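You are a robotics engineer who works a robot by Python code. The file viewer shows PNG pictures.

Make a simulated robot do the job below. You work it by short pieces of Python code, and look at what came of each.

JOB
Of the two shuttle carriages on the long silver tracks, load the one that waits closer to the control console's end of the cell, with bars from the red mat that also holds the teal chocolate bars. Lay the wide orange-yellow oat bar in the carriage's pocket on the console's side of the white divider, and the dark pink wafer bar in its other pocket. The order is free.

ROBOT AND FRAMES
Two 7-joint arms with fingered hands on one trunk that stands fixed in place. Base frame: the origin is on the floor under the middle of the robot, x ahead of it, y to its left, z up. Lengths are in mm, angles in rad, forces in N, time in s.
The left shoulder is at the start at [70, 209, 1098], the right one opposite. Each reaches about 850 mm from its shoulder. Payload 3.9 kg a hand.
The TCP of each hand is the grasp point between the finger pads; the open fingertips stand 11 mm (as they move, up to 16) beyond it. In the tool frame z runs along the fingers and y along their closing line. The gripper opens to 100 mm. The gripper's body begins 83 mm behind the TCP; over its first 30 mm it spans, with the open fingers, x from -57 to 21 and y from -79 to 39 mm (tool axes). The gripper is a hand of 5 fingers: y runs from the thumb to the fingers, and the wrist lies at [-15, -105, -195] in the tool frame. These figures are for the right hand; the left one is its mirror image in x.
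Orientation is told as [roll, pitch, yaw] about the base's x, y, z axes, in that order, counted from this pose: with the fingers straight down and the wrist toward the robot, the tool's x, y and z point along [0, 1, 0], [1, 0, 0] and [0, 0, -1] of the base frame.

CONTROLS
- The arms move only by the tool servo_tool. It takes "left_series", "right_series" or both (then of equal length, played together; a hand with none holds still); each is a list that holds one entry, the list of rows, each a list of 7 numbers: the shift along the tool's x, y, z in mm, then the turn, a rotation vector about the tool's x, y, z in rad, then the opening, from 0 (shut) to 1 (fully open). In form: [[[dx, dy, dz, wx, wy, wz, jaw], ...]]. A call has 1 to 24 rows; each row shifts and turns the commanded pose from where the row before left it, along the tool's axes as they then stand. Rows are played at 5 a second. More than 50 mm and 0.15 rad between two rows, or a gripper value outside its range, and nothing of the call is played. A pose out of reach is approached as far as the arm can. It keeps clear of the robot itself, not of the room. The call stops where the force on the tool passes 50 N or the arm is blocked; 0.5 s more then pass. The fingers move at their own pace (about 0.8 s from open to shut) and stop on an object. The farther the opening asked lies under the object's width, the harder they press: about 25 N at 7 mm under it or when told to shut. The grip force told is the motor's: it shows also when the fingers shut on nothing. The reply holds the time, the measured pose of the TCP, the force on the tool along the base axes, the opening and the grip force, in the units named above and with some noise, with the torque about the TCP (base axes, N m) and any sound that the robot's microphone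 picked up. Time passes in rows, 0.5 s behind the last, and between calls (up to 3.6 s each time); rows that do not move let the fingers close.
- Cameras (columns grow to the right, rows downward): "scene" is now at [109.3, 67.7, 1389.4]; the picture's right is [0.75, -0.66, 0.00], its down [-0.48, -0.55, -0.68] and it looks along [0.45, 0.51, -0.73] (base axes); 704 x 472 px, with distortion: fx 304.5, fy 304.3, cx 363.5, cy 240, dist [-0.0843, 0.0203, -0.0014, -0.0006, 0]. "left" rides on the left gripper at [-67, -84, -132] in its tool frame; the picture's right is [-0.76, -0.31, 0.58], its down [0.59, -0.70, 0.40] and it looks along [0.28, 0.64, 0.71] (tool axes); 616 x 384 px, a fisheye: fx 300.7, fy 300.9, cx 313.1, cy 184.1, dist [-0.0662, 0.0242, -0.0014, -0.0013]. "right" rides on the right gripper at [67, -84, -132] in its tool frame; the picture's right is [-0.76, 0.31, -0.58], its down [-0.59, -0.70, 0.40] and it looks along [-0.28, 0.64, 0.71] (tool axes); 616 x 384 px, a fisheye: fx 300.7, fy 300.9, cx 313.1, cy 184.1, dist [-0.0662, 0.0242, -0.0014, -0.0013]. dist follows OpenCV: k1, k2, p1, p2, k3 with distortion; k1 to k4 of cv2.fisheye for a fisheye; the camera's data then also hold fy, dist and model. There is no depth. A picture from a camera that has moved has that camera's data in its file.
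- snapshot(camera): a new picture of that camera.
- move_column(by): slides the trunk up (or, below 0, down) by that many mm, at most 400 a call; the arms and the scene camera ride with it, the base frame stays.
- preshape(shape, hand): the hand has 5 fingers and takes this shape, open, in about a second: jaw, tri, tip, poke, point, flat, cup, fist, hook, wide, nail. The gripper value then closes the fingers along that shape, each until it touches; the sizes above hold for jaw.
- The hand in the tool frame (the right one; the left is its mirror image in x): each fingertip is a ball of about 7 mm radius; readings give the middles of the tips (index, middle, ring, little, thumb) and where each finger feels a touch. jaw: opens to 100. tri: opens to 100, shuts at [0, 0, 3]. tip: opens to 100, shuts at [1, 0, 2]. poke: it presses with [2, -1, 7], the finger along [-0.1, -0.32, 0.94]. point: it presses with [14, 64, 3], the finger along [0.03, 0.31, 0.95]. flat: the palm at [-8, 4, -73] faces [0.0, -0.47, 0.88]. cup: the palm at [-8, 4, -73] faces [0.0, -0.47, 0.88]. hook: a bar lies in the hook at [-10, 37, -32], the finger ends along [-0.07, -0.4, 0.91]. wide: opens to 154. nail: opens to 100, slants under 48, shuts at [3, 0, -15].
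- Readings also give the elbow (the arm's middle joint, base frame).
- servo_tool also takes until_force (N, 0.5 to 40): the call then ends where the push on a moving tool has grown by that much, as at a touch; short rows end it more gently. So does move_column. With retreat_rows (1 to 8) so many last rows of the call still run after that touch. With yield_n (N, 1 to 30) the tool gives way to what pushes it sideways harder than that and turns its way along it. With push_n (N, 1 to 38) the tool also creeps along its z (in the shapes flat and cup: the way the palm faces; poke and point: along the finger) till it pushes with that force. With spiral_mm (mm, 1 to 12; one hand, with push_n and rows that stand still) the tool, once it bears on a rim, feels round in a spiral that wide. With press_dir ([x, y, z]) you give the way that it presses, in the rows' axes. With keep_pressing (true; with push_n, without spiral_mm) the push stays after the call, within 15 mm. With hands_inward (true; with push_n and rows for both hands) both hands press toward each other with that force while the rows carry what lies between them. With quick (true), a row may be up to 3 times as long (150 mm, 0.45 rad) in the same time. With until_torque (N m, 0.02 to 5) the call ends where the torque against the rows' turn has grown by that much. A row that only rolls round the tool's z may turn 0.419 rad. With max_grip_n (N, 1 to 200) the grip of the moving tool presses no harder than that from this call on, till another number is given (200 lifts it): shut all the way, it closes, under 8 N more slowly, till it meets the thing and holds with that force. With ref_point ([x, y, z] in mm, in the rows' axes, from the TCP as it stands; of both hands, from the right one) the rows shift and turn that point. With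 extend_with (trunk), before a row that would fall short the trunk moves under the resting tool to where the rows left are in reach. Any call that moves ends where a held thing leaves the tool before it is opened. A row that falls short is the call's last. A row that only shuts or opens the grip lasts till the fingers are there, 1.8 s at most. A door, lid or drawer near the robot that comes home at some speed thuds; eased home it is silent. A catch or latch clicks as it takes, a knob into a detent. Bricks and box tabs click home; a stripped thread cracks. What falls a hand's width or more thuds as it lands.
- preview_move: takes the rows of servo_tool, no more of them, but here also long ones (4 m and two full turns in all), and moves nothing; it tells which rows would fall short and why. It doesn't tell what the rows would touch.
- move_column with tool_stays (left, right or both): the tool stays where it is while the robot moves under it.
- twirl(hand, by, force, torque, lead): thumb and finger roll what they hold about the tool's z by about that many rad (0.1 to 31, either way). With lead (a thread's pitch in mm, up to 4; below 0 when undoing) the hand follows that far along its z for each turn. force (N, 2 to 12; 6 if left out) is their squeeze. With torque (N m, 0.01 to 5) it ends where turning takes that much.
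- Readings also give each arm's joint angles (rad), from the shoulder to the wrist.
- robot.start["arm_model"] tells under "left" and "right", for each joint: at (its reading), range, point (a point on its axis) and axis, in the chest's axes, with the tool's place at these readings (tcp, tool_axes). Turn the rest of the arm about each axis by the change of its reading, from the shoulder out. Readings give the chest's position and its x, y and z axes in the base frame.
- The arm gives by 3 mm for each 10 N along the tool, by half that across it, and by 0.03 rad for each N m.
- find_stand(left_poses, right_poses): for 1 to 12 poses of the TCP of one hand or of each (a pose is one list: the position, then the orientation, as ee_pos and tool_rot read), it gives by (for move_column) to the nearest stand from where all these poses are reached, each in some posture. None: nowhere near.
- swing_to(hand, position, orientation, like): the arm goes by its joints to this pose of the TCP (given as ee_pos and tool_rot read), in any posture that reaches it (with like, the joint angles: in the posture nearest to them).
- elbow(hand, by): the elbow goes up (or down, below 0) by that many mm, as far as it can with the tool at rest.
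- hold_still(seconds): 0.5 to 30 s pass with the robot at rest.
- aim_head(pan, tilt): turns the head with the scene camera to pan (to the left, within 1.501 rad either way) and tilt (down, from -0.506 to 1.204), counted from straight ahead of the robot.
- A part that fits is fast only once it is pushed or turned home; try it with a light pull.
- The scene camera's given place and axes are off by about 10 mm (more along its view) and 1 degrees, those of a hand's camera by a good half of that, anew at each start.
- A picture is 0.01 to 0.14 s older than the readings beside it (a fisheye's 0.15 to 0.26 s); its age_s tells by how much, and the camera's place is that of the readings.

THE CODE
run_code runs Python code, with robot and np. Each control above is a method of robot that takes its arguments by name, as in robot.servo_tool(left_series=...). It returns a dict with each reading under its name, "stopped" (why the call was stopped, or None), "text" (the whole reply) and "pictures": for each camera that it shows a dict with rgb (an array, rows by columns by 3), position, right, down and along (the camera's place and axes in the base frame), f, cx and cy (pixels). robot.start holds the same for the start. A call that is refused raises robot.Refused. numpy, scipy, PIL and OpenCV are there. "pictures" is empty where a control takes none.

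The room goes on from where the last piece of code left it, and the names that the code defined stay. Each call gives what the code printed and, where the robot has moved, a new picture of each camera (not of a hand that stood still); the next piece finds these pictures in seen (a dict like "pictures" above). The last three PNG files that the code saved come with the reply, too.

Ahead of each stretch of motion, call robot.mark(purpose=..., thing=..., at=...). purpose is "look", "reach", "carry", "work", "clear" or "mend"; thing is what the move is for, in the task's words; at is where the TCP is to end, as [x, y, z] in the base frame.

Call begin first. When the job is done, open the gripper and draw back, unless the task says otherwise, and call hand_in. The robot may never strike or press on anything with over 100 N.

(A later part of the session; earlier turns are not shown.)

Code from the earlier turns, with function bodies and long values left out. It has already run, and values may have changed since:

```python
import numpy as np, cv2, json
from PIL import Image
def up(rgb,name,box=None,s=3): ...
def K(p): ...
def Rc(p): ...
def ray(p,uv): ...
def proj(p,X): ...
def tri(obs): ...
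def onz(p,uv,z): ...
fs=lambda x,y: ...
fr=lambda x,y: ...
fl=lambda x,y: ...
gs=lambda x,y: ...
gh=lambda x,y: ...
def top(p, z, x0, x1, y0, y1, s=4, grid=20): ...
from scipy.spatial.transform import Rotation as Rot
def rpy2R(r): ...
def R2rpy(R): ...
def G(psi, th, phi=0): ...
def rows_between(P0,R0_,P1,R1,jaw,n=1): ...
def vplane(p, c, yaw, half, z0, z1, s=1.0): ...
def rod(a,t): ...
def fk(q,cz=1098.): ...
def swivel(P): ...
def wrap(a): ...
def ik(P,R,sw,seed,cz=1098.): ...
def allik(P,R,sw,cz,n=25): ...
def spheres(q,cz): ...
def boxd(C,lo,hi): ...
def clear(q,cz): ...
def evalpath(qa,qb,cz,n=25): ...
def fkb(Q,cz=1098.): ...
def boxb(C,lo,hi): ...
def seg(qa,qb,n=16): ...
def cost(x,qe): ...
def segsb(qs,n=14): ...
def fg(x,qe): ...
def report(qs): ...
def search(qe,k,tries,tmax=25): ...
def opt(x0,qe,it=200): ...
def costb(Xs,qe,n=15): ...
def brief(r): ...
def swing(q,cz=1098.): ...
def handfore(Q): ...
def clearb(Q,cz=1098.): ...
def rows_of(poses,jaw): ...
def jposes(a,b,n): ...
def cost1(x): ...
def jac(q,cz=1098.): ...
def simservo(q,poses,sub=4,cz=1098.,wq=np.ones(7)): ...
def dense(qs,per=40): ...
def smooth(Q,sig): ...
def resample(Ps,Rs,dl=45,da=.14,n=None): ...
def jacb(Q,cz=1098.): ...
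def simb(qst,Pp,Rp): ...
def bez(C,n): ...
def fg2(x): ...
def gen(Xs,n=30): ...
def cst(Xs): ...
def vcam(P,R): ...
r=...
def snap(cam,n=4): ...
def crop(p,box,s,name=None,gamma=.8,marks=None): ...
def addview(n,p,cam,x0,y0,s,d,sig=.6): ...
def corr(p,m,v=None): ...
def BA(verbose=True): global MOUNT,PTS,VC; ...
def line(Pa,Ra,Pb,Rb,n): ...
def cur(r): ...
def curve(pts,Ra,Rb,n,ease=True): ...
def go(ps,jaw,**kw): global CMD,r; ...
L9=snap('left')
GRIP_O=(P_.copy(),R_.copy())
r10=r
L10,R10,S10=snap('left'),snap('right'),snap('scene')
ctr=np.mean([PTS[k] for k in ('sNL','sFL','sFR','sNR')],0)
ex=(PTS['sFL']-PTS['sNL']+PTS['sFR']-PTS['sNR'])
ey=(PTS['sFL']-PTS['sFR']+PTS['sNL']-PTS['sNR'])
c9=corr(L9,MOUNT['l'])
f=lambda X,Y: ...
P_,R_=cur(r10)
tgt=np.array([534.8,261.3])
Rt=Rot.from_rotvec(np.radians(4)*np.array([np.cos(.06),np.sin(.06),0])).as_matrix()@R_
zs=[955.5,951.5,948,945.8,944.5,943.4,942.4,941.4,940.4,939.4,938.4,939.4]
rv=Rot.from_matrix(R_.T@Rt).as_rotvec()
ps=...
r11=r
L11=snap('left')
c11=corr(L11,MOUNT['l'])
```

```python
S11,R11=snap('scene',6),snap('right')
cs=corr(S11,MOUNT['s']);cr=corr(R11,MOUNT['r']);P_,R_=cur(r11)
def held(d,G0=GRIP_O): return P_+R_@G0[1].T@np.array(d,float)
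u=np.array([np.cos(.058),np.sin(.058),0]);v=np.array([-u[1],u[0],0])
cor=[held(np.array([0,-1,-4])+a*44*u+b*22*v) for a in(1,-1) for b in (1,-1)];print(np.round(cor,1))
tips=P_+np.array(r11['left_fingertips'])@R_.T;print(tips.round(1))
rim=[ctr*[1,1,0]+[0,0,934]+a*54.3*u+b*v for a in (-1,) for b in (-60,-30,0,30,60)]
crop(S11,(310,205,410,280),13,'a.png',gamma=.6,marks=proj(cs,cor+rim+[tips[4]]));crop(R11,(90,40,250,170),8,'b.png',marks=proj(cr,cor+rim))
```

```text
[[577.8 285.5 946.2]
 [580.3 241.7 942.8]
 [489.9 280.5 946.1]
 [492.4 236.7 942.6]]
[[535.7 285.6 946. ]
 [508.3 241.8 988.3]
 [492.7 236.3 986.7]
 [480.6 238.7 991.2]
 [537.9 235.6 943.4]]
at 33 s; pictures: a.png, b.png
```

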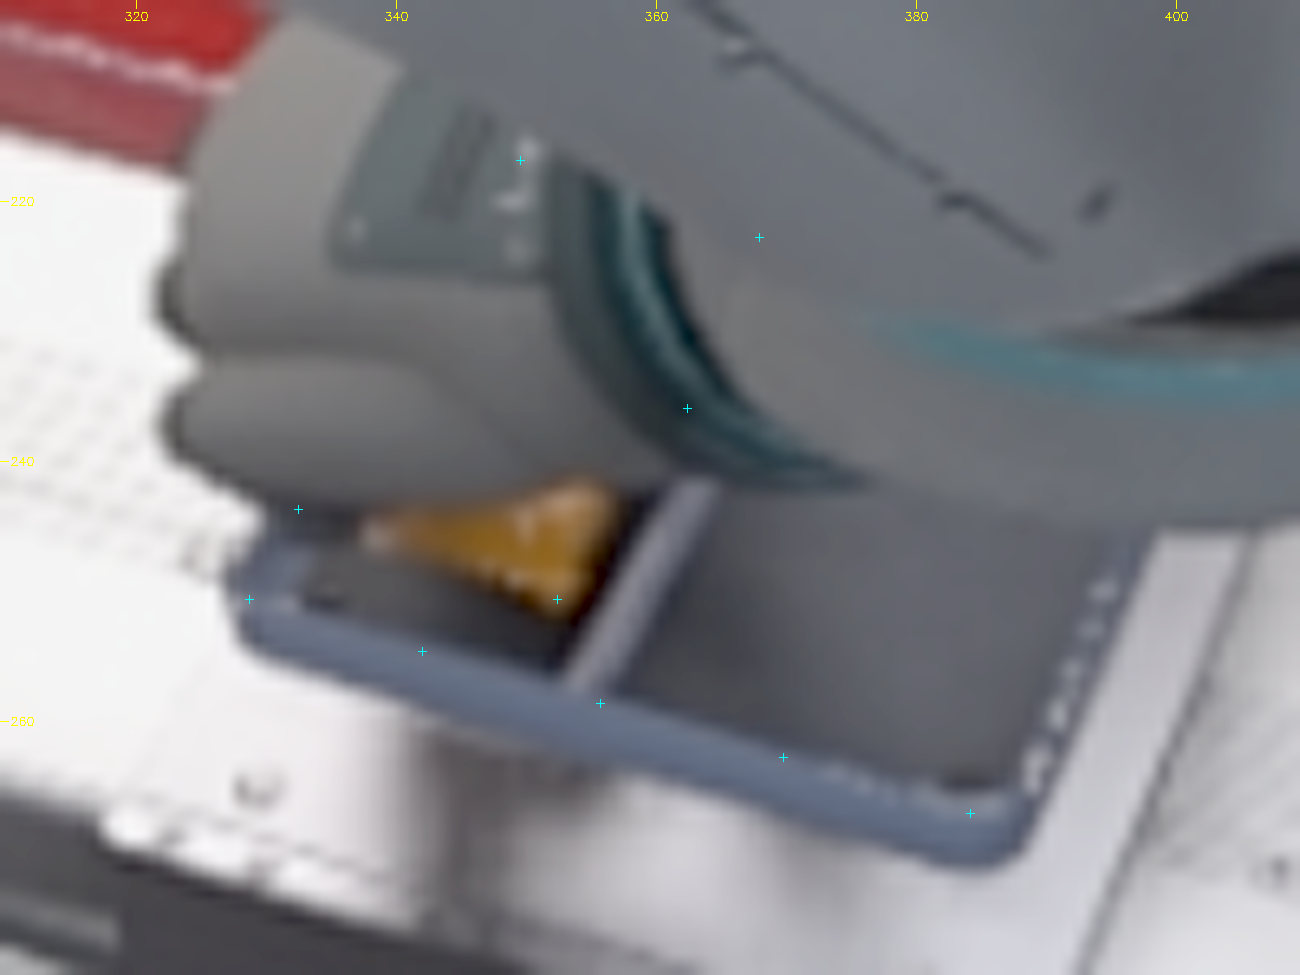

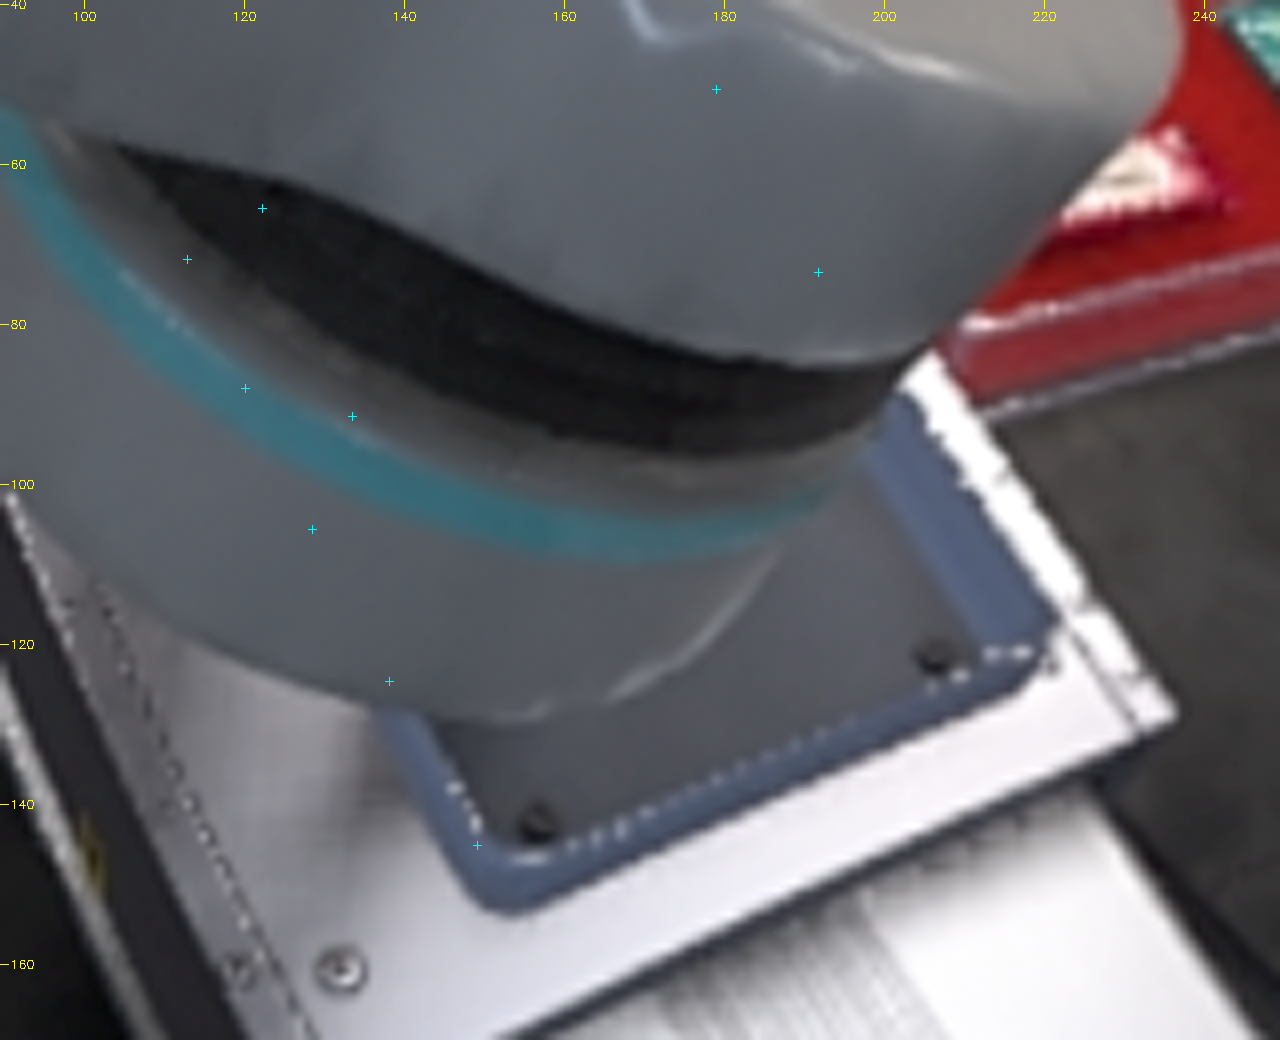

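```python
P_,R_=cur(r11)
robot.mark(purpose="clear",thing="oat bar",at=[545,266,985])
ps=[(P_,R_)]*4+curve([P_,P_+[0,0,22],P_+[12,5,40]],R_,G(93.5,25),3,ease=False)[1:]
go(ps,[.42,.46,.46,.46,.46,.46]);r12=r
L12=snap('left');crop(L12,(220,100,560,384),4,'a.png')
c12=corr(L12,MOUNT['l'])
Image.fromarray(np.hstack([top(c12,z,470,610,150,310,4,20) for z in (925,931)])).save('b.png')
```

```text
stopped None
time 35.3
left_ee_pos [547.3, 269.0, 988.1]
left_tool_rot [-0.436, 0.001, 1.636]
left_wrist_force [-0.3, 0.8, -0.1]
left_moment [-0.02, -0.01, 0.01]
left_finger_gap 45.3
left_grasp_force 0.1
left_fingertips [[0.3, 30.4, 4.0], [8.6, -11.3, -32.7], [24.7, -15.9, -41.2], [32.8, -15.6, -49.1], [0.0, -31.8, 3.6]]
left_joint angles [2.813, 0.0, 0.147, 1.974, 1.785, 1.061, -0.784]
left_elbow [190.4, 206.9, 1360.9]
chest position [0.5, 0.1, 1096.8]
["left joints allow a turn about the tool's z of: [4.014, -3.316]"]
at 35 s; pictures: scene, left, a.png, b.png
```

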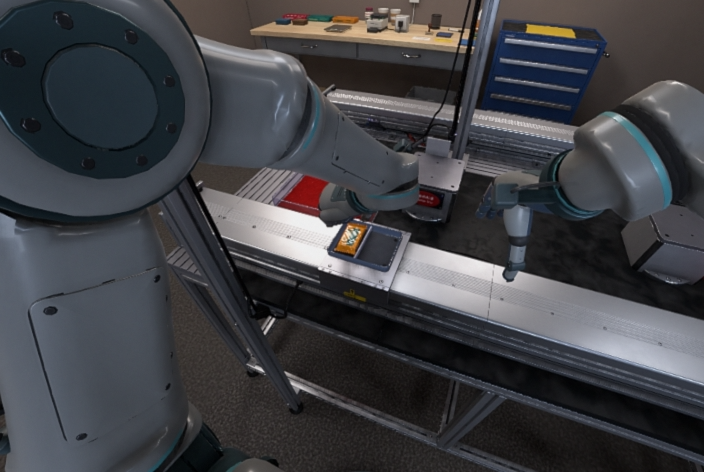

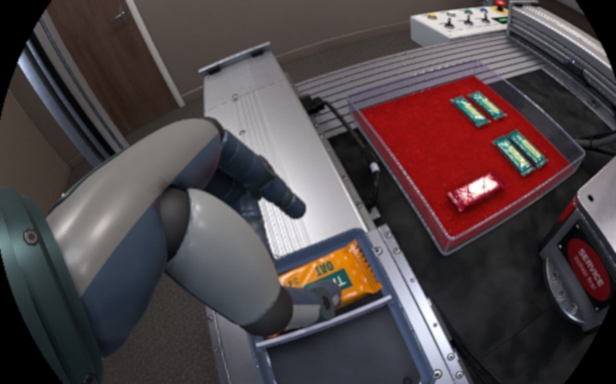

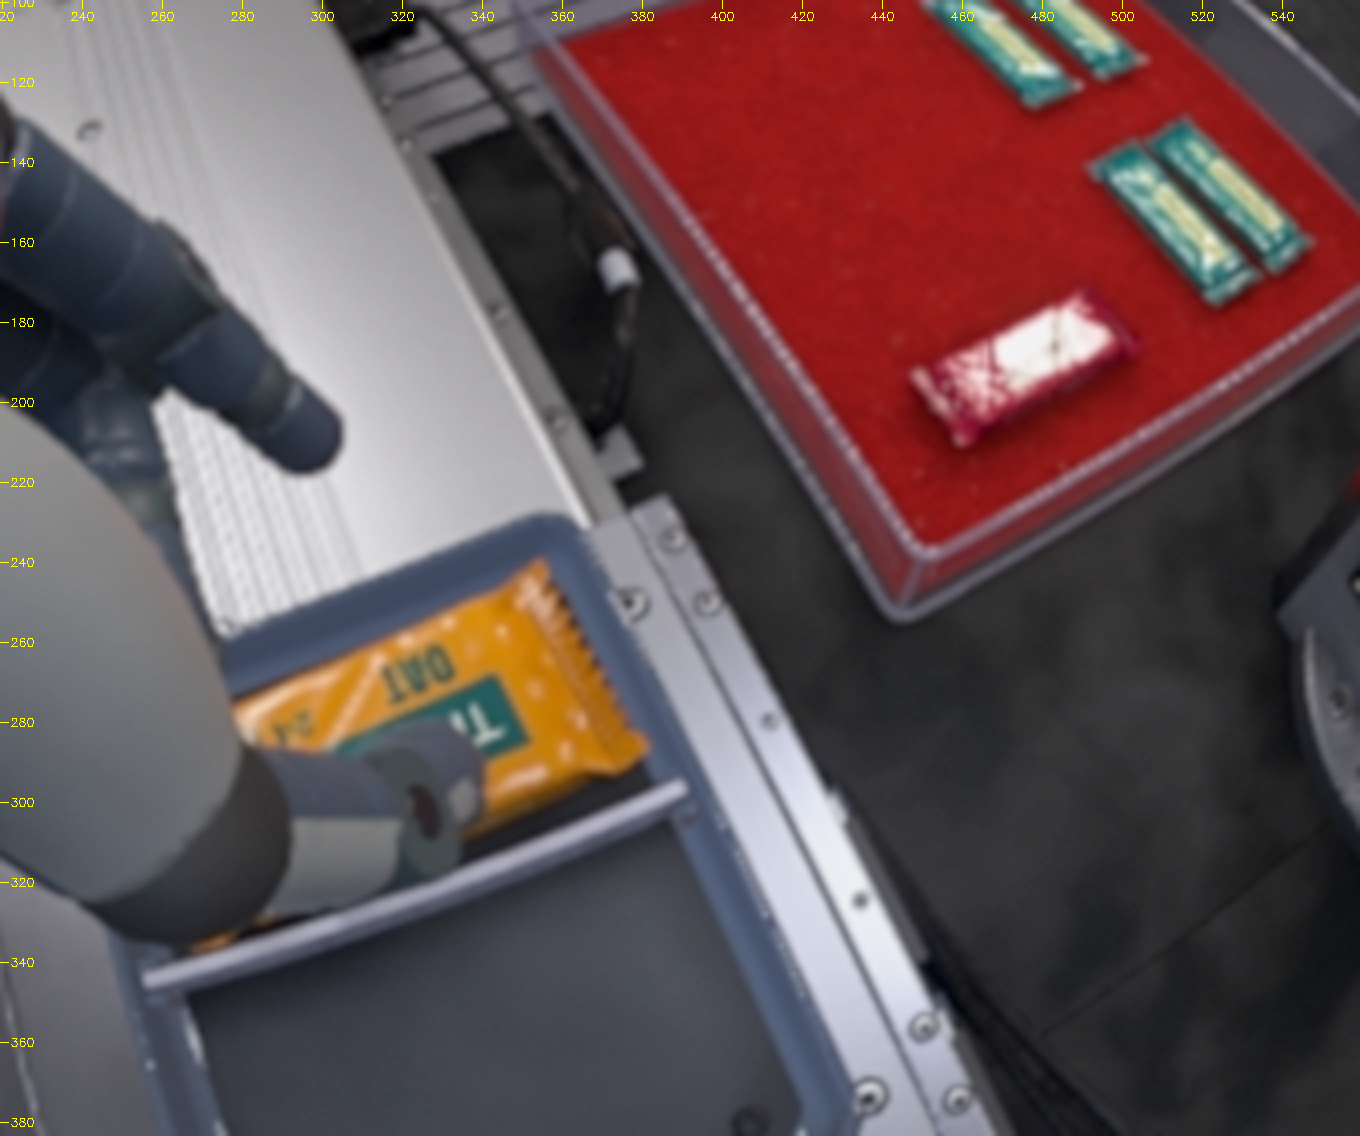

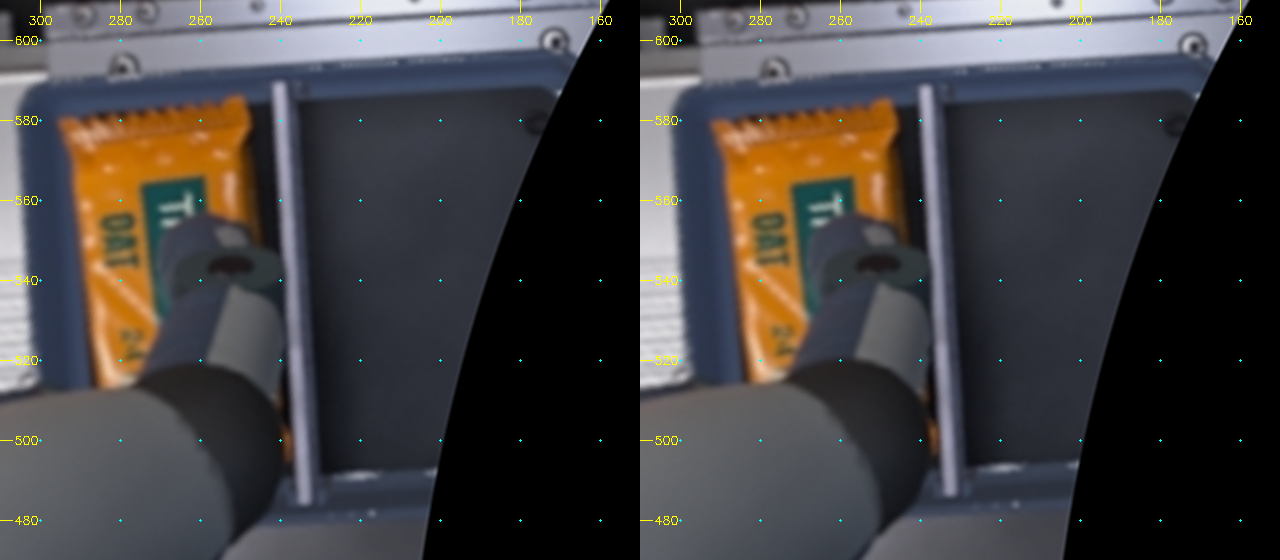

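```python
S12,R12=snap('scene',6),snap('right')
crop(S12,(310,205,410,280),13,'a.png',gamma=.7);crop(R12,(90,40,250,170),8,'b.png')
```

```text
at 35 s; pictures: a.png, b.png
```

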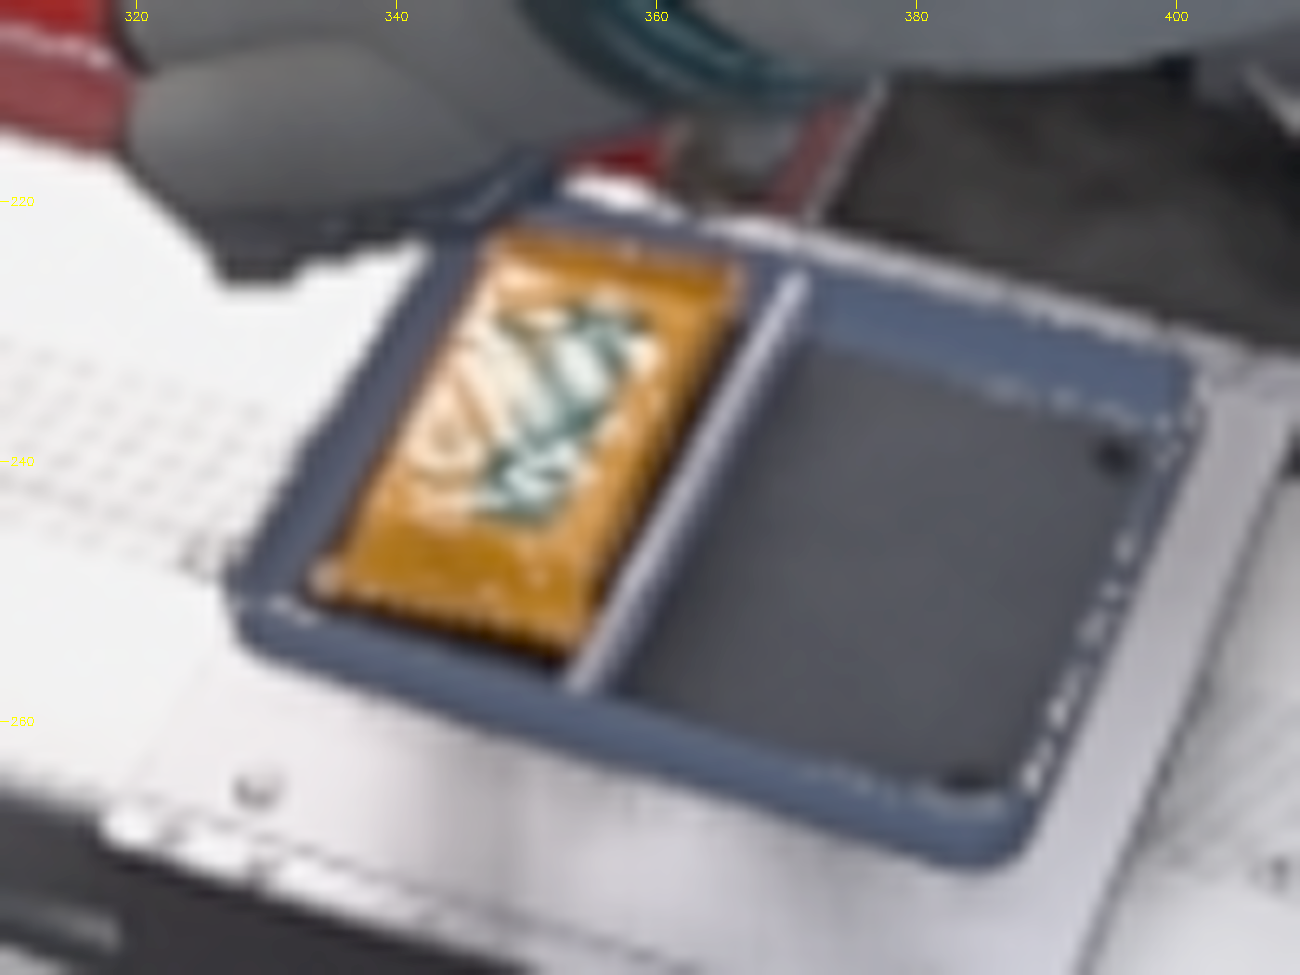

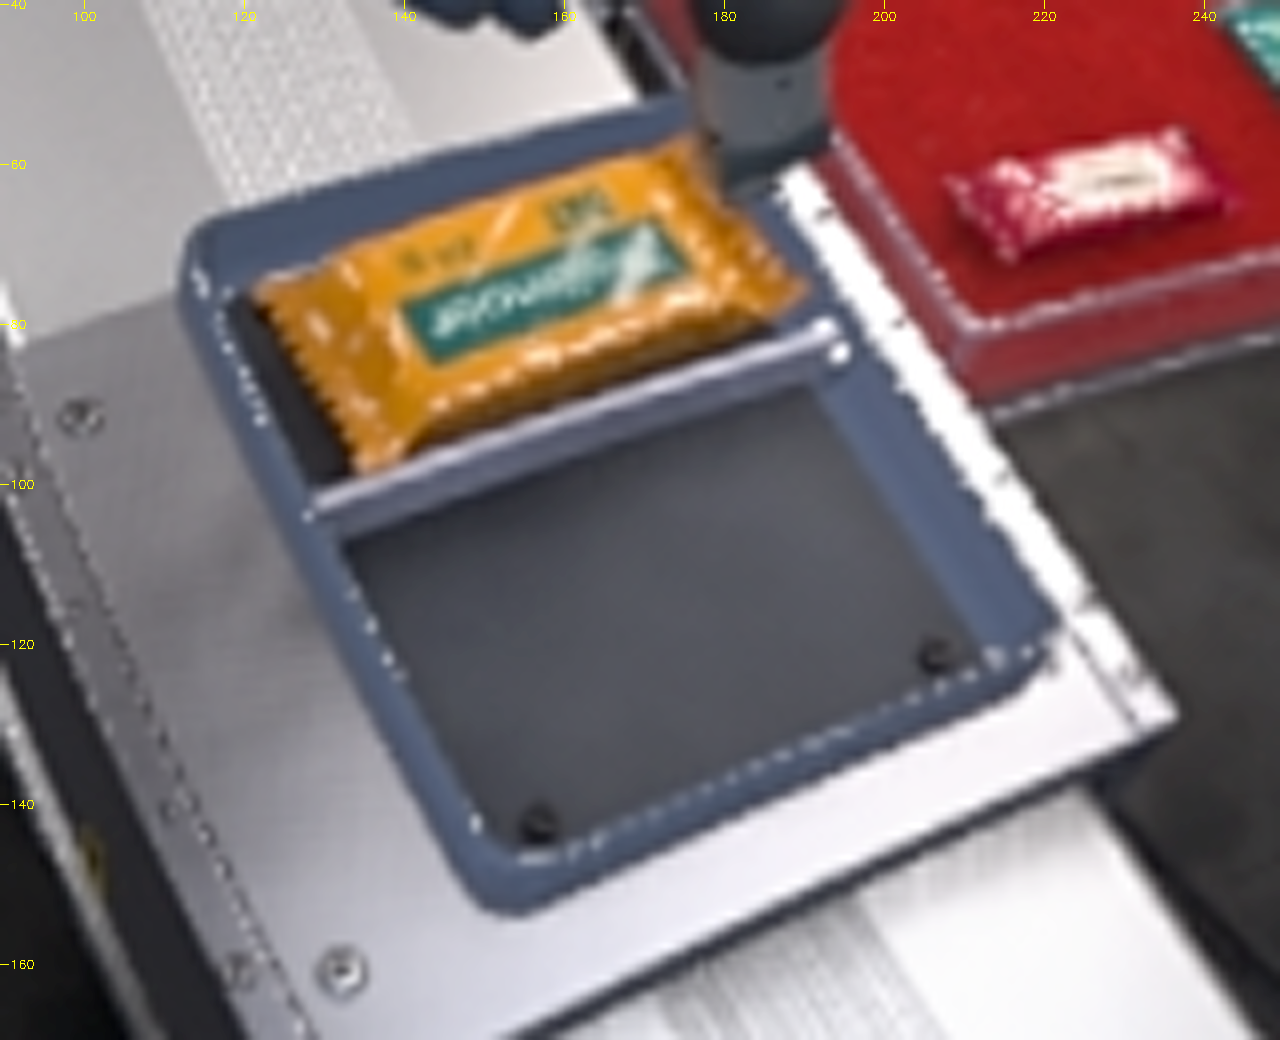

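```python
addview('L12',L12,'l',220,100,4,dict(sFR=(749,1124),divF=(684,788),divN=(146,982),topNR=(922,552),pNL=(911,372),pNR=(961,446),pFL=(1090,289),pFR=(1140,350),t3NL=(1088,168),t3NR=(1217,305),t4FR=(1312,240),t4FL=(1186,118),qFL=(545,560),qFR=(650,746),qlFL=(499,675),qlFR=(526,745)))
addview('R12',R12,'r',90,40,8,dict(sFR=(935,657),sNR=(538,824),divF=(830,326),divN=(316,502),plateNL=(79,417),plateNR=(342,972),qFR=(810,288),qFL=(690,137),qNL=(247,285),qNR=(364,474),qlFL=(655,218),qlFR=(692,272),qlNL=(398,301),qlNR=(436,364)))
addview('S12',S12,'s',310,205,13,dict(sFR=(1112,455),divF=(797,278),divN=(575,688),plateNL=(255,790),qFL=(500,222),qFR=(748,262),qNL=(308,588),qNR=(578,655),qlFR=(660,315),qlNR=(553,527),qlNL=(466,512)))
BA(False)
for k in ('sFR','sNR','divF','divN','qFL','qFR','qNL','qNR','qlFL','qlFR','qlNL','qlNR','oFL','oFR','oNL','oNR','olFL','olFR','pFL','pFR','pNL','pNR','plFL','plNR','matFR','topNR','topFR'): print(k,PTS[k].round(1))
```

```text
{'l': [2.3, -0.6, 1.0, 0.35, 0.4, -0.01], 'r': [0.3, -1.9, 12.8, 0.32, 0.19, 0.18], 's': [-3.6, -4.3, -4.3, -0.04, 0.45, 0.98]}
L6 0.51 [('plFR', [-0.5, -1.9])]
L5 0.54 [('pFL', [1.9, -0.2]), ('pFR', [0.4, 2.1])]
R6 0.42 []
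L4 0.6 [('t2FL', [-2.0, -0.2])]
S6 0.49 [('matFR', [2.8, 0.4])]
L0 0.43 []
L7 0.37 []
L10 0.36 []
L12 0.33 []
R12 0.26 []
S12 0.2 []
tips [array([-1.1, -2. ]), array([-2.8,  0.5]), array([ 0.1, -0.8]), array([-1.1, -1.2])]
sFR [577.8 175.7 921.1]
sNR [502.1 171.  921.5]
divF [586.5 237.5 931.1]
divN [486.3 231.1 931.6]
qFL [578.5 289.8 931.4]
qFR [583.5 246.  934.5]
qNL [489.8 280.3 929.3]
qNR [496.6 236.  928.2]
qlFL [562.9 269.2 933.9]
qlFR [563.3 253.6 936.1]
qlNL [510.7 262.6 935.7]
qlNR [512.4 247.6 936.2]
oFL [799.6 442.6 815.5]
oFR [803.1 398.5 817.4]
oNL [712.7 437.5 813.3]
oNR [719.8 393.6 810.2]
olFL [783.4 422.5 818.4]
olFR [784.1 409.5 816. ]
pFL [813.  372.8 810.1]
pFR [813.9 339.6 811.6]
pNL [726.2 367.1 812.3]
pNR [728.  334.6 812.8]
plFL [794.4 365.2 815.2]
plNR [755.6 343.4 816.5]
matFR [974.8 317.5 808.4]
topNR [684.4 295.1 842. ]
topFR [982.8 313.4 842.1]
at 35 s; pictures: none, as the robot has not moved
```

```python
ct=corr(vcam(np.zeros(3),np.eye(3)),MOUNT['l'])
for nm,uv in (('gap59',(441,857)),('gap45',(427,812)),('gap37',(413,778))):
    d=ray(ct,f(*uv))
    print(nm,[(ct['position']+d*(x-ct['position'][0])/d[0]).round(1).tolist() for x in (-8,-10,-12)])
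P_,R_=cur(r12);qn=np.array(r12['left_joint angles']);Rg=G(93.6,25.5)
Pp_=np.array([768.8,355.0,838.])
ps=curve([P_,P_+[70,25,22],[740,352,1000],[768.8,356,940],Pp_],R_,Rg,14)
Qs,er=simservo(qn,ps);c,p,P=clearb(Qs)
for i in range(len(Qs)): print(i,Qs[i].round(2),c[i].round(),'tcp',p[i].round())
print(np.linalg.norm(np.array(rows_of(ps,0))[:,:3],axis=1).max(),robot.preview_move(left_series=[rows_of(ps+[(Pp_-[0,0,27],Rg)],.4)])['text'].split('\n')[0])
```

```text
gap59 [[-8.0, -48.6, -17.4], [-10.0, -49.8, -21.1], [-12.0, -51.0, -24.8]]
gap45 [[-8.0, -42.8, -16.7], [-10.0, -44.1, -20.4], [-12.0, -45.5, -24.2]]
gap37 [[-8.0, -38.4, -16.9], [-10.0, -39.9, -20.6], [-12.0, -41.4, -24.4]]
0 [ 2.81  0.    0.15  1.97  1.78  1.06 -0.78] [170.  64. 103.  38.  58. 239. 267. 106.] tcp [548. 268. 989.]
1 [ 2.79  0.01  0.13  1.93  1.79  1.06 -0.81] [166.  71. 106.  41.  64. 243. 270. 106.] tcp [560. 274. 991.]
2 [ 2.75  0.02  0.12  1.86  1.79  1.07 -0.85] [158.  80. 111.  44.  71. 247. 275. 106.] tcp [577. 280. 995.]
3 [ 2.69  0.03  0.1   1.76  1.79  1.08 -0.91] [149.  94. 117.  46.  80. 250. 284. 106.] tcp [599. 289. 997.]
4 [ 2.62  0.05  0.09  1.65  1.8   1.09 -0.97] [137. 111. 126.  52.  88. 251. 296. 106.] tcp [624. 300. 997.]
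5 [ 2.53  0.06  0.08  1.51  1.8   1.11 -1.03] [126. 132. 137.  62.  97. 251. 312. 106.] tcp [652. 311. 994.]
6 [ 2.43  0.08  0.07  1.37  1.81  1.12 -1.09] [116. 155. 150.  68. 106. 251. 333. 106.] tcp [680. 323. 988.]
7 [ 2.32  0.09  0.08  1.22  1.82  1.13 -1.15] [109. 178. 164.  77. 108. 250. 357. 106.] tcp [706. 333. 977.]
8 [ 2.21  0.1   0.08  1.07  1.83  1.14 -1.2 ] [106. 202. 178.  84. 103. 250. 383. 106.] tcp [728. 342. 961.]
9 [ 2.1   0.1   0.09  0.94  1.84  1.15 -1.23] [104. 223. 191.  82. 101. 250. 410. 106.] tcp [745. 348. 942.]
10 [ 2.01  0.11  0.09  0.83  1.84  1.15 -1.25] [105. 242. 201.  78. 104. 251. 436. 106.] tcp [756. 352. 920.]
11 [ 1.92  0.1   0.1   0.75  1.85  1.14 -1.25] [106. 258. 207.  75. 108. 251. 459. 106.] tcp [763. 354. 897.]
12 [ 1.85  0.1   0.1   0.69  1.85  1.13 -1.25] [107. 271. 211.  68. 113. 251. 473. 106.] tcp [767. 355. 875.]
13 [ 1.79  0.1   0.1   0.64  1.85  1.11 -1.23] [109. 282. 213.  55. 119. 252. 473. 106.] tcp [768. 355. 855.]
14 [ 1.75  0.1   0.1   0.6   1.85  1.1  -1.22] [110. 290. 214.  40. 124. 252. 474. 106.] tcp [769. 355. 838.]
31.153564187641212 every row is in reach
at 35 s; pictures: scene
```

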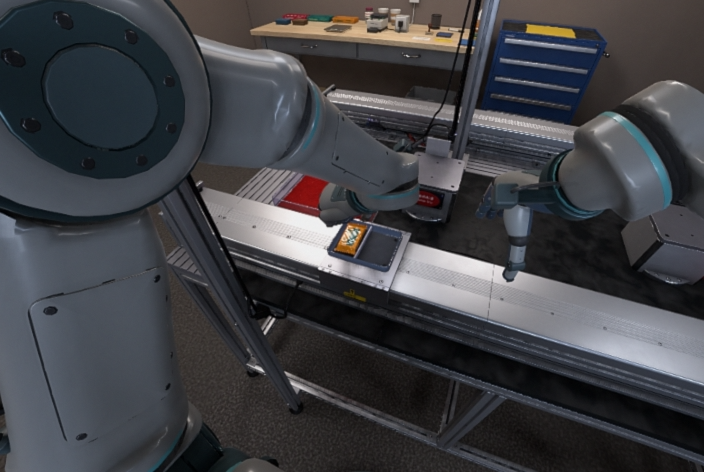

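```python
Pp_=np.array([768.0,355.5,838.])
ps=curve([P_,P_+[70,25,22],[740,352,1000],[768,357,940],Pp_],R_,Rg,14)
robot.mark(purpose="reach",thing="wafer bar",at=[768.8,355.5,817])
go(ps,np.r_[np.linspace(.43,.36,4),[.36]*10]);r13=r
L13,R13=snap('left'),snap('right')
cl=corr(L13,MOUNT['l']);cr=corr(R13,MOUNT['r'])
P_,R_=cur(r);tips=P_+np.array(r['left_fingertips'])@R_.T;print(tips.round(1))
mk=np.vstack([tips[[0,4]],[PTS[k] for k in ('pFL','pNL','pFR','pNR','topNR')],[PTS['topNR']+(PTS['topFR']-PTS['topNR'])*t for t in (.2,.25,.3,.35,.4,.5)]])
crop(L13,(220,100,560,384),4,'a.png',marks=proj(cl,mk))
Image.fromarray(np.hstack([top(cl,z,690,830,280,420,4,20) for z in (816,842)])).save('b.png')
```

```text
stopped None
time 38.6
left_ee_pos [767.4, 352.3, 836.0]
left_tool_rot [-0.447, 0.002, 1.63]
left_wrist_force [-0.4, 0.0, 0.0]
left_moment [0.0, -0.05, 0.02]
left_finger_gap 35.1
left_grasp_force 0.1
left_fingertips [[-0.4, 24.7, 4.0], [9.1, -11.1, -32.5], [24.7, -17.6, -41.2], [32.9, -15.1, -48.8], [0.7, -26.6, 3.3]]
left_joint angles [1.749, 0.103, 0.129, 0.613, 1.817, 1.105, -1.21]
left_elbow [358.4, 234.2, 1118.9]
chest position [0.5, 0.2, 1096.7]
["left joints allow a turn about the tool's z of: [0.873, 0.0]"]
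[[768.  377.1 832.5]
 [745.8 340.  861.4]
 [728.4 332.4 862.5]
 [717.6 334.3 865.8]
 [769.8 325.8 832.8]]
at 39 s; pictures: scene, left, a.png, b.png
```

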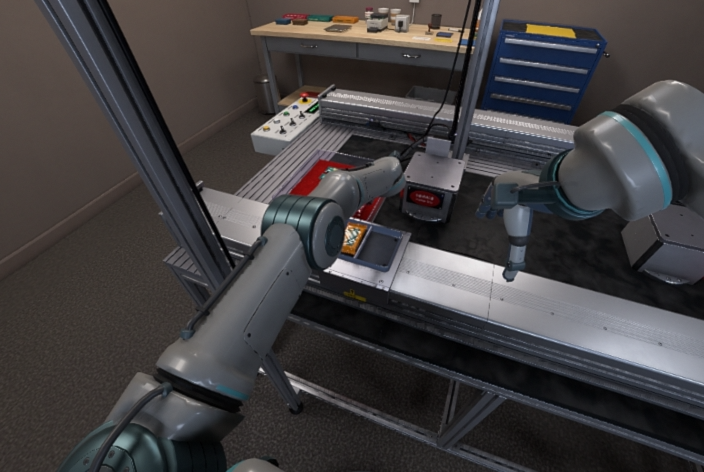

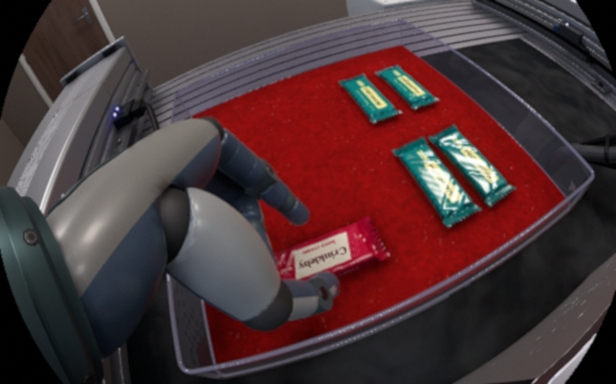

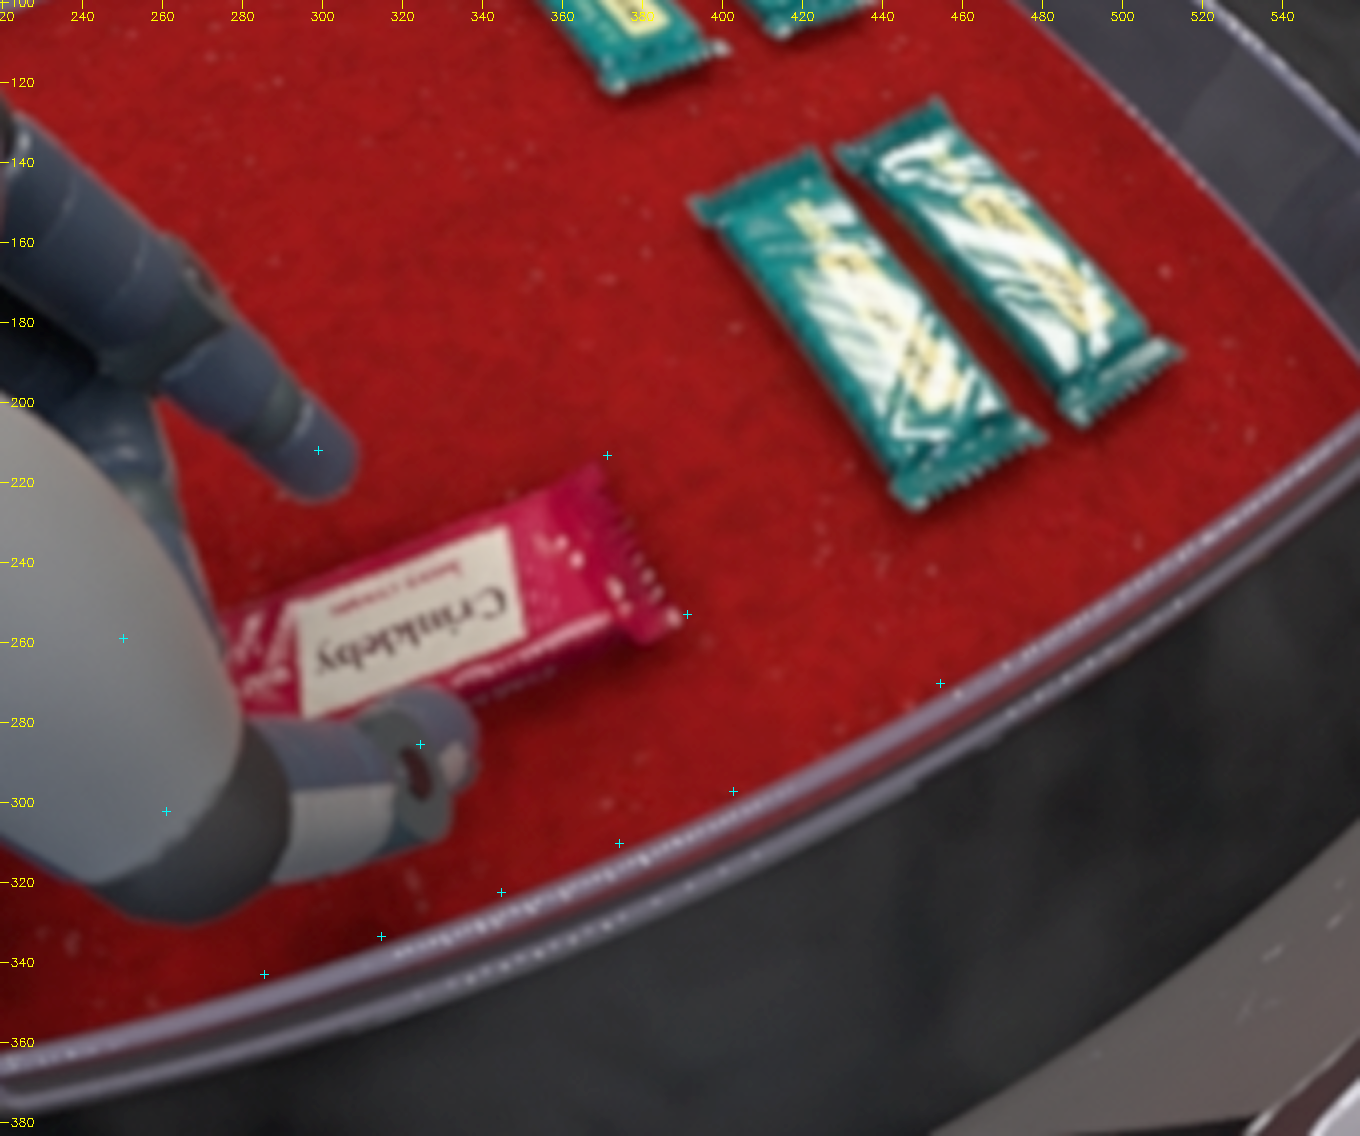

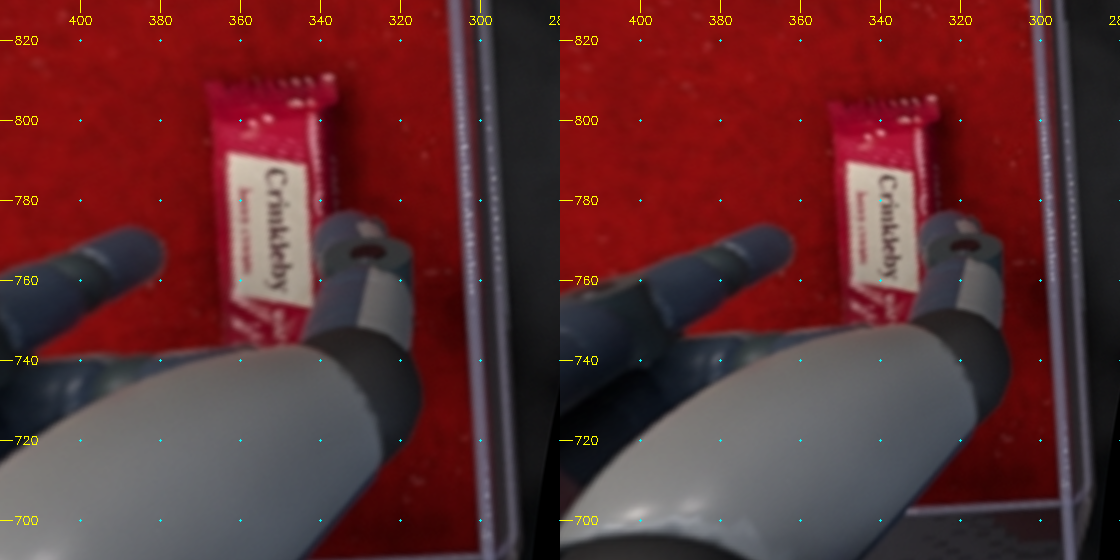

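```python
P_,R_=cur(r13);tgt=np.array([768.0,354.3])
zs=[831,826.5,822.5,820,818.5,817.4,816.4,815.4,814.4,813.4,812.4,812.8]
ps=[(P_,R_)]+[(np.r_[tgt+(P_[:2]-tgt)*max(0,1-(i+1)/1.5),z],R_) for i,z in enumerate(zs)]
robot.mark(purpose="reach",thing="wafer bar",at=[768,354.3,817])
go(ps,.36,until_force=2.5,retreat_rows=1);r14=r
L14=snap('left');crop(L14,(220,100,560,384),4,'a.png')
```

```text
stopped stopped in row 12 (left hand): the force on the tool changed by as much as was asked; the commanded pose now lies on the row's line, as far along as the tool got
time 41.4
left_ee_pos [769.3, 354.3, 816.9]
left_tool_rot [-0.447, 0.002, 1.632]
left_wrist_force [0.0, -0.3, 0.9]
left_moment [0.02, -0.01, -0.03]
left_finger_gap 35.8
left_grasp_force 0.1
left_fingertips [[-0.4, 24.7, 4.0], [9.1, -11.1, -32.5], [24.7, -17.6, -41.2], [32.9, -15.1, -48.8], [0.7, -26.6, 3.3]]
left_joint angles [1.676, 0.101, 0.141, 0.536, 1.815, 1.103, -1.216]
left_elbow [360.7, 233.6, 1097.7]
chest position [0.1, -0.4, 1097.8]
["left joints allow a turn about the tool's z of: [0.873, 0.0]", "stopped in row 12 (left hand): the force on the tool changed by as much as was asked; the commanded pose now lies on the row's line, as far along as the tool got"]
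at 41 s; pictures: scene, left, a.png
```

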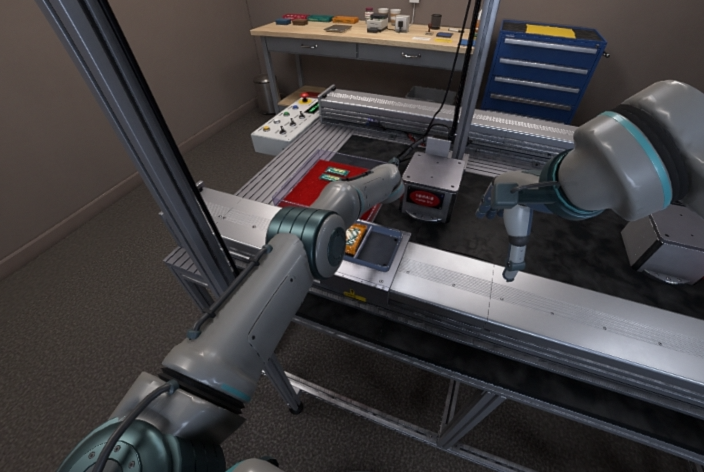

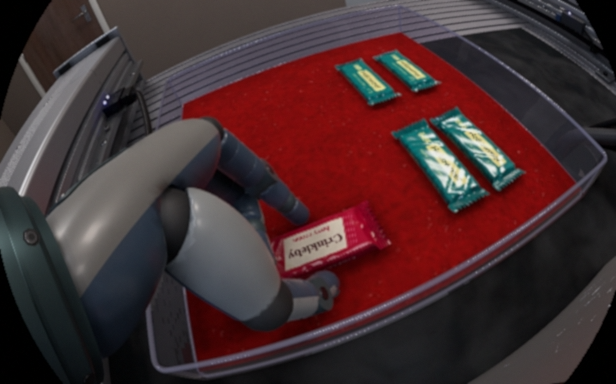

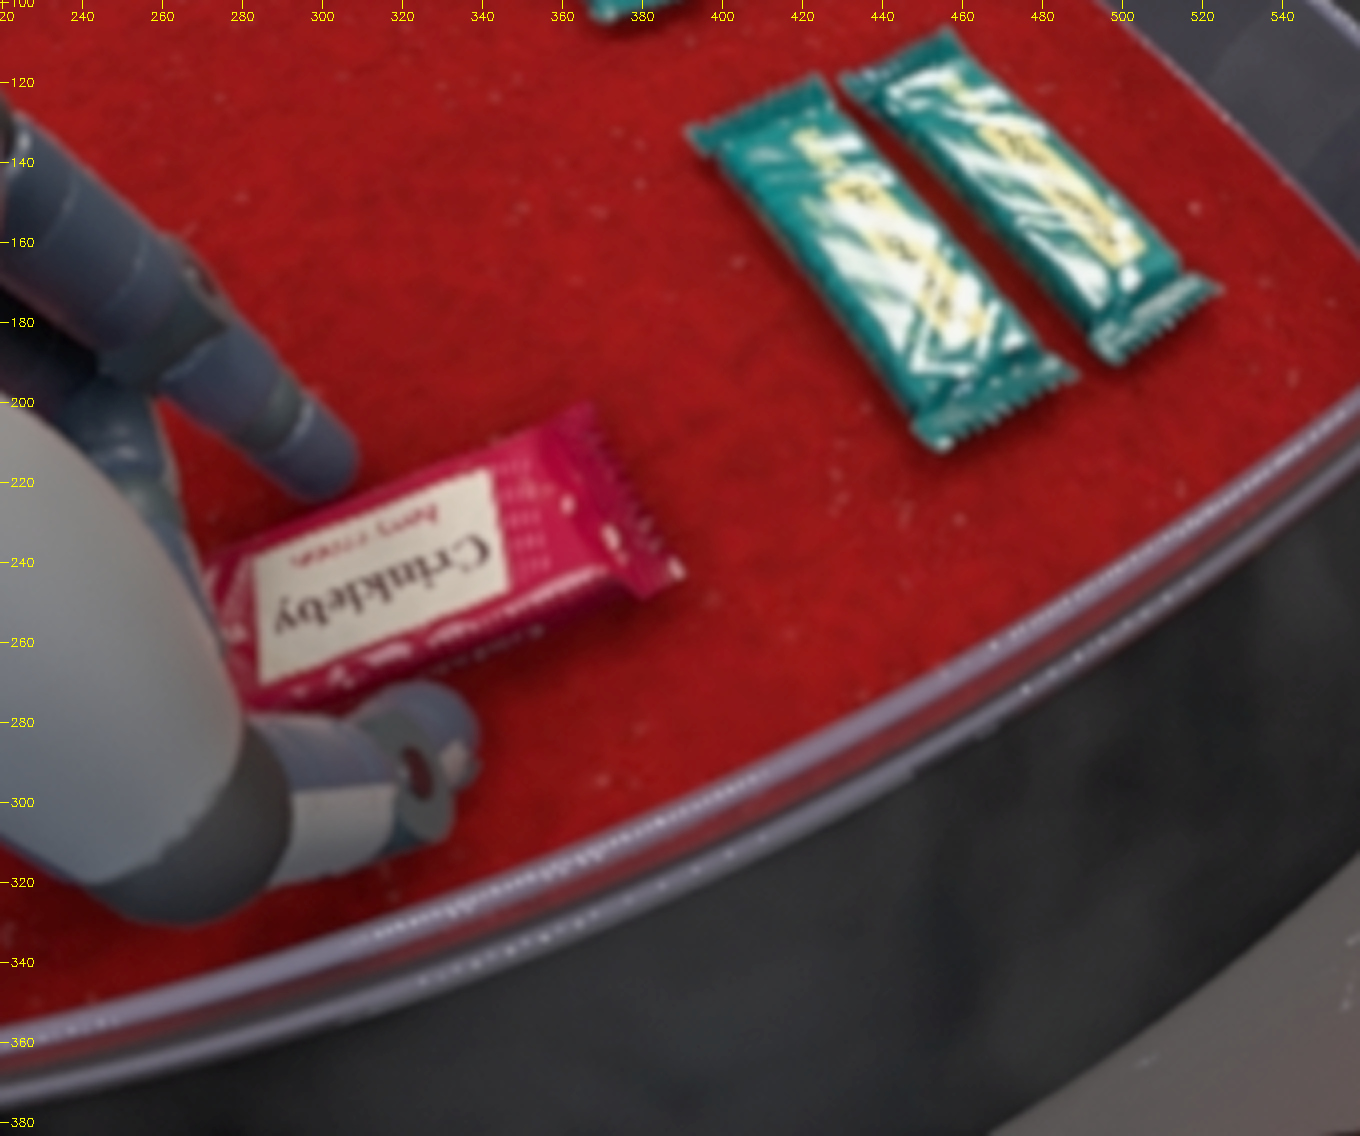

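```python
P_,R_=cur(r14)
robot.mark(purpose="reach",thing="wafer bar",at=[769,353.5,817])
go([(P_,R_),(P_+[-.5,-.8,.2],R_),(P_+[-.5,-.8,.2],R_)],[.27,0.],max_grip_n=8);r15=r
L15=snap('left');crop(L15,(220,100,560,384),4,'a.png')
P_,R_=cur(r15);qn=np.array(r15['left_joint angles']);GRIP_P=(P_.copy(),R_.copy())
Pt=np.array([538.,202.,958.])
for psi in (93.5,):
    ps=curve([P_,P_+[0,2,130],[735,335,1005],[548,210,1025],Pt],R_,G(psi,25.5),16)
    Qs,er=simservo(qn,ps);c,p,P=clearb(Qs)
    for i in range(0,len(Qs)): print(i,Qs[i].round(2),c[i].round(),'tcp',p[i].round(),'el',P[i,3].round(),'wr',P[i,5].round())
    print(np.linalg.norm(np.array(rows_of(ps,0))[:,:3],axis=1).max(),robot.preview_move(left_series=[rows_of(ps+[(Pt-[0,0,27],ps[-1][1])],0)])['text'].split('\n')[0])
```

```text
stopped None
time 43.1
left_ee_pos [769.1, 354.3, 817.5]
left_tool_rot [-0.447, 0.002, 1.63]
left_wrist_force [0.4, 0.0, 1.2]
left_moment [0.0, 0.0, 0.0]
left_finger_gap 23.1
left_grasp_force 7.5
left_fingertips [[-0.9, 18.4, 4.1], [9.3, -14.9, -38.9], [22.6, -17.3, -46.4], [31.4, -16.7, -56.3], [-0.6, -20.8, 3.2]]
left_joint angles [1.681, 0.099, 0.14, 0.546, 1.813, 1.101, -1.21]
left_elbow [359.0, 231.5, 1099.9]
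chest position [0.2, -0.3, 1097.9]
['left_touch: [[-0.8, 14.3, 4.4], -, -, -, [0.2, -14.7, 2.0]]', "left joints allow a turn about the tool's z of: [0.873, 0.0]"]
0 [ 1.68  0.1   0.14  0.55  1.81  1.1  -1.21] [110. 301. 215.  21. 134. 252. 474. 106.] tcp [770. 352. 817.] el [ 360.  233. 1100.] wr [678. 242. 987.]
1 [ 1.74  0.11  0.14  0.61  1.81  1.1  -1.21] [107. 291. 215.  38. 127. 252. 474. 106.] tcp [769. 354. 836.] el [ 359.  235. 1118.] wr [ 677.  244. 1005.]
2 [ 1.81  0.11  0.13  0.67  1.81  1.11 -1.22] [106. 280. 213.  57. 119. 252. 473. 106.] tcp [768. 354. 857.] el [ 357.  236. 1138.] wr [ 676.  243. 1027.]
3 [ 1.89  0.11  0.13  0.74  1.81  1.13 -1.22] [104. 266. 210.  67. 112. 251. 469. 106.] tcp [764. 352. 880.] el [ 353.  237. 1159.] wr [ 673.  242. 1050.]
4 [ 1.97  0.11  0.12  0.82  1.8   1.14 -1.22] [104. 249. 204.  71. 106. 251. 445. 106.] tcp [758. 348. 904.] el [ 346.  237. 1183.] wr [ 667.  238. 1074.]
5 [ 2.07  0.11  0.12  0.93  1.8   1.15 -1.2 ] [104. 230. 194.  73. 102. 250. 419. 106.] tcp [748. 342. 928.] el [ 337.  236. 1209.] wr [ 656.  231. 1097.]
6 [ 2.17  0.1   0.11  1.06  1.79  1.15 -1.16] [106. 208. 181.  75. 101. 250. 392. 106.] tcp [732. 332. 949.] el [ 324.  234. 1236.] wr [ 641.  221. 1118.]
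7 [ 2.28  0.09  0.11  1.2   1.78  1.15 -1.12] [112. 183. 166.  66. 103. 250. 364. 106.] tcp [712. 319. 967.] el [ 308.  229. 1264.] wr [ 621.  208. 1136.]
8 [ 2.39  0.07  0.12  1.34  1.78  1.15 -1.06] [120. 157. 151.  61.  96. 249. 339. 106.] tcp [687. 302. 981.] el [ 288.  223. 1289.] wr [ 595.  191. 1151.]
9 [ 2.5   0.04  0.14  1.49  1.77  1.16 -1.  ] [132. 132. 137.  58.  82. 249. 317. 106.] tcp [658. 283. 991.] el [ 268.  216. 1311.] wr [ 567.  172. 1160.]
10 [ 2.59  0.02  0.16  1.62  1.78  1.16 -0.93] [146. 108. 124.  52.  66. 248. 300. 106.] tcp [629. 264. 995.] el [ 247.  208. 1328.] wr [ 538.  153. 1165.]
11 [ 2.67 -0.01  0.2   1.74  1.78  1.16 -0.87] [159.  88. 114.  45.  50. 248. 287. 106.] tcp [602. 245. 996.] el [ 229.  200. 1341.] wr [ 511.  135. 1165.]
12 [ 2.72 -0.03  0.23  1.83  1.78  1.16 -0.81] [171.  72. 106.  41.  33. 245. 279. 106.] tcp [578. 230. 992.] el [ 215.  193. 1349.] wr [ 487.  119. 1162.]
13 [ 2.75 -0.05  0.26  1.9   1.79  1.16 -0.75] [180.  62. 101.  35.  22. 241. 275. 106.] tcp [560. 217. 985.] el [ 207.  187. 1353.] wr [ 469.  106. 1155.]
14 [ 2.76 -0.06  0.28  1.94  1.79  1.15 -0.7 ] [185.  56.  97.  26.  14. 238. 274. 106.] tcp [548. 209. 976.] el [ 204.  183. 1354.] wr [ 457.   98. 1146.]
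15 [ 2.76 -0.07  0.29  1.97  1.78  1.14 -0.66] [188.  54.  95.  16.  11. 236. 275. 106.] tcp [541. 204. 967.] el [ 205.  179. 1353.] wr [ 450.   93. 1137.]
16 [ 2.74 -0.08  0.3   1.98  1.78  1.12 -0.63] [190.  54.  94.   7.  10. 235. 277. 106.] tcp [538. 202. 958.] el [ 208.  176. 1351.] wr [ 447.   91. 1128.]
35.3504764298648 every row is in reach
at 43 s; pictures: scene, left, a.png
```

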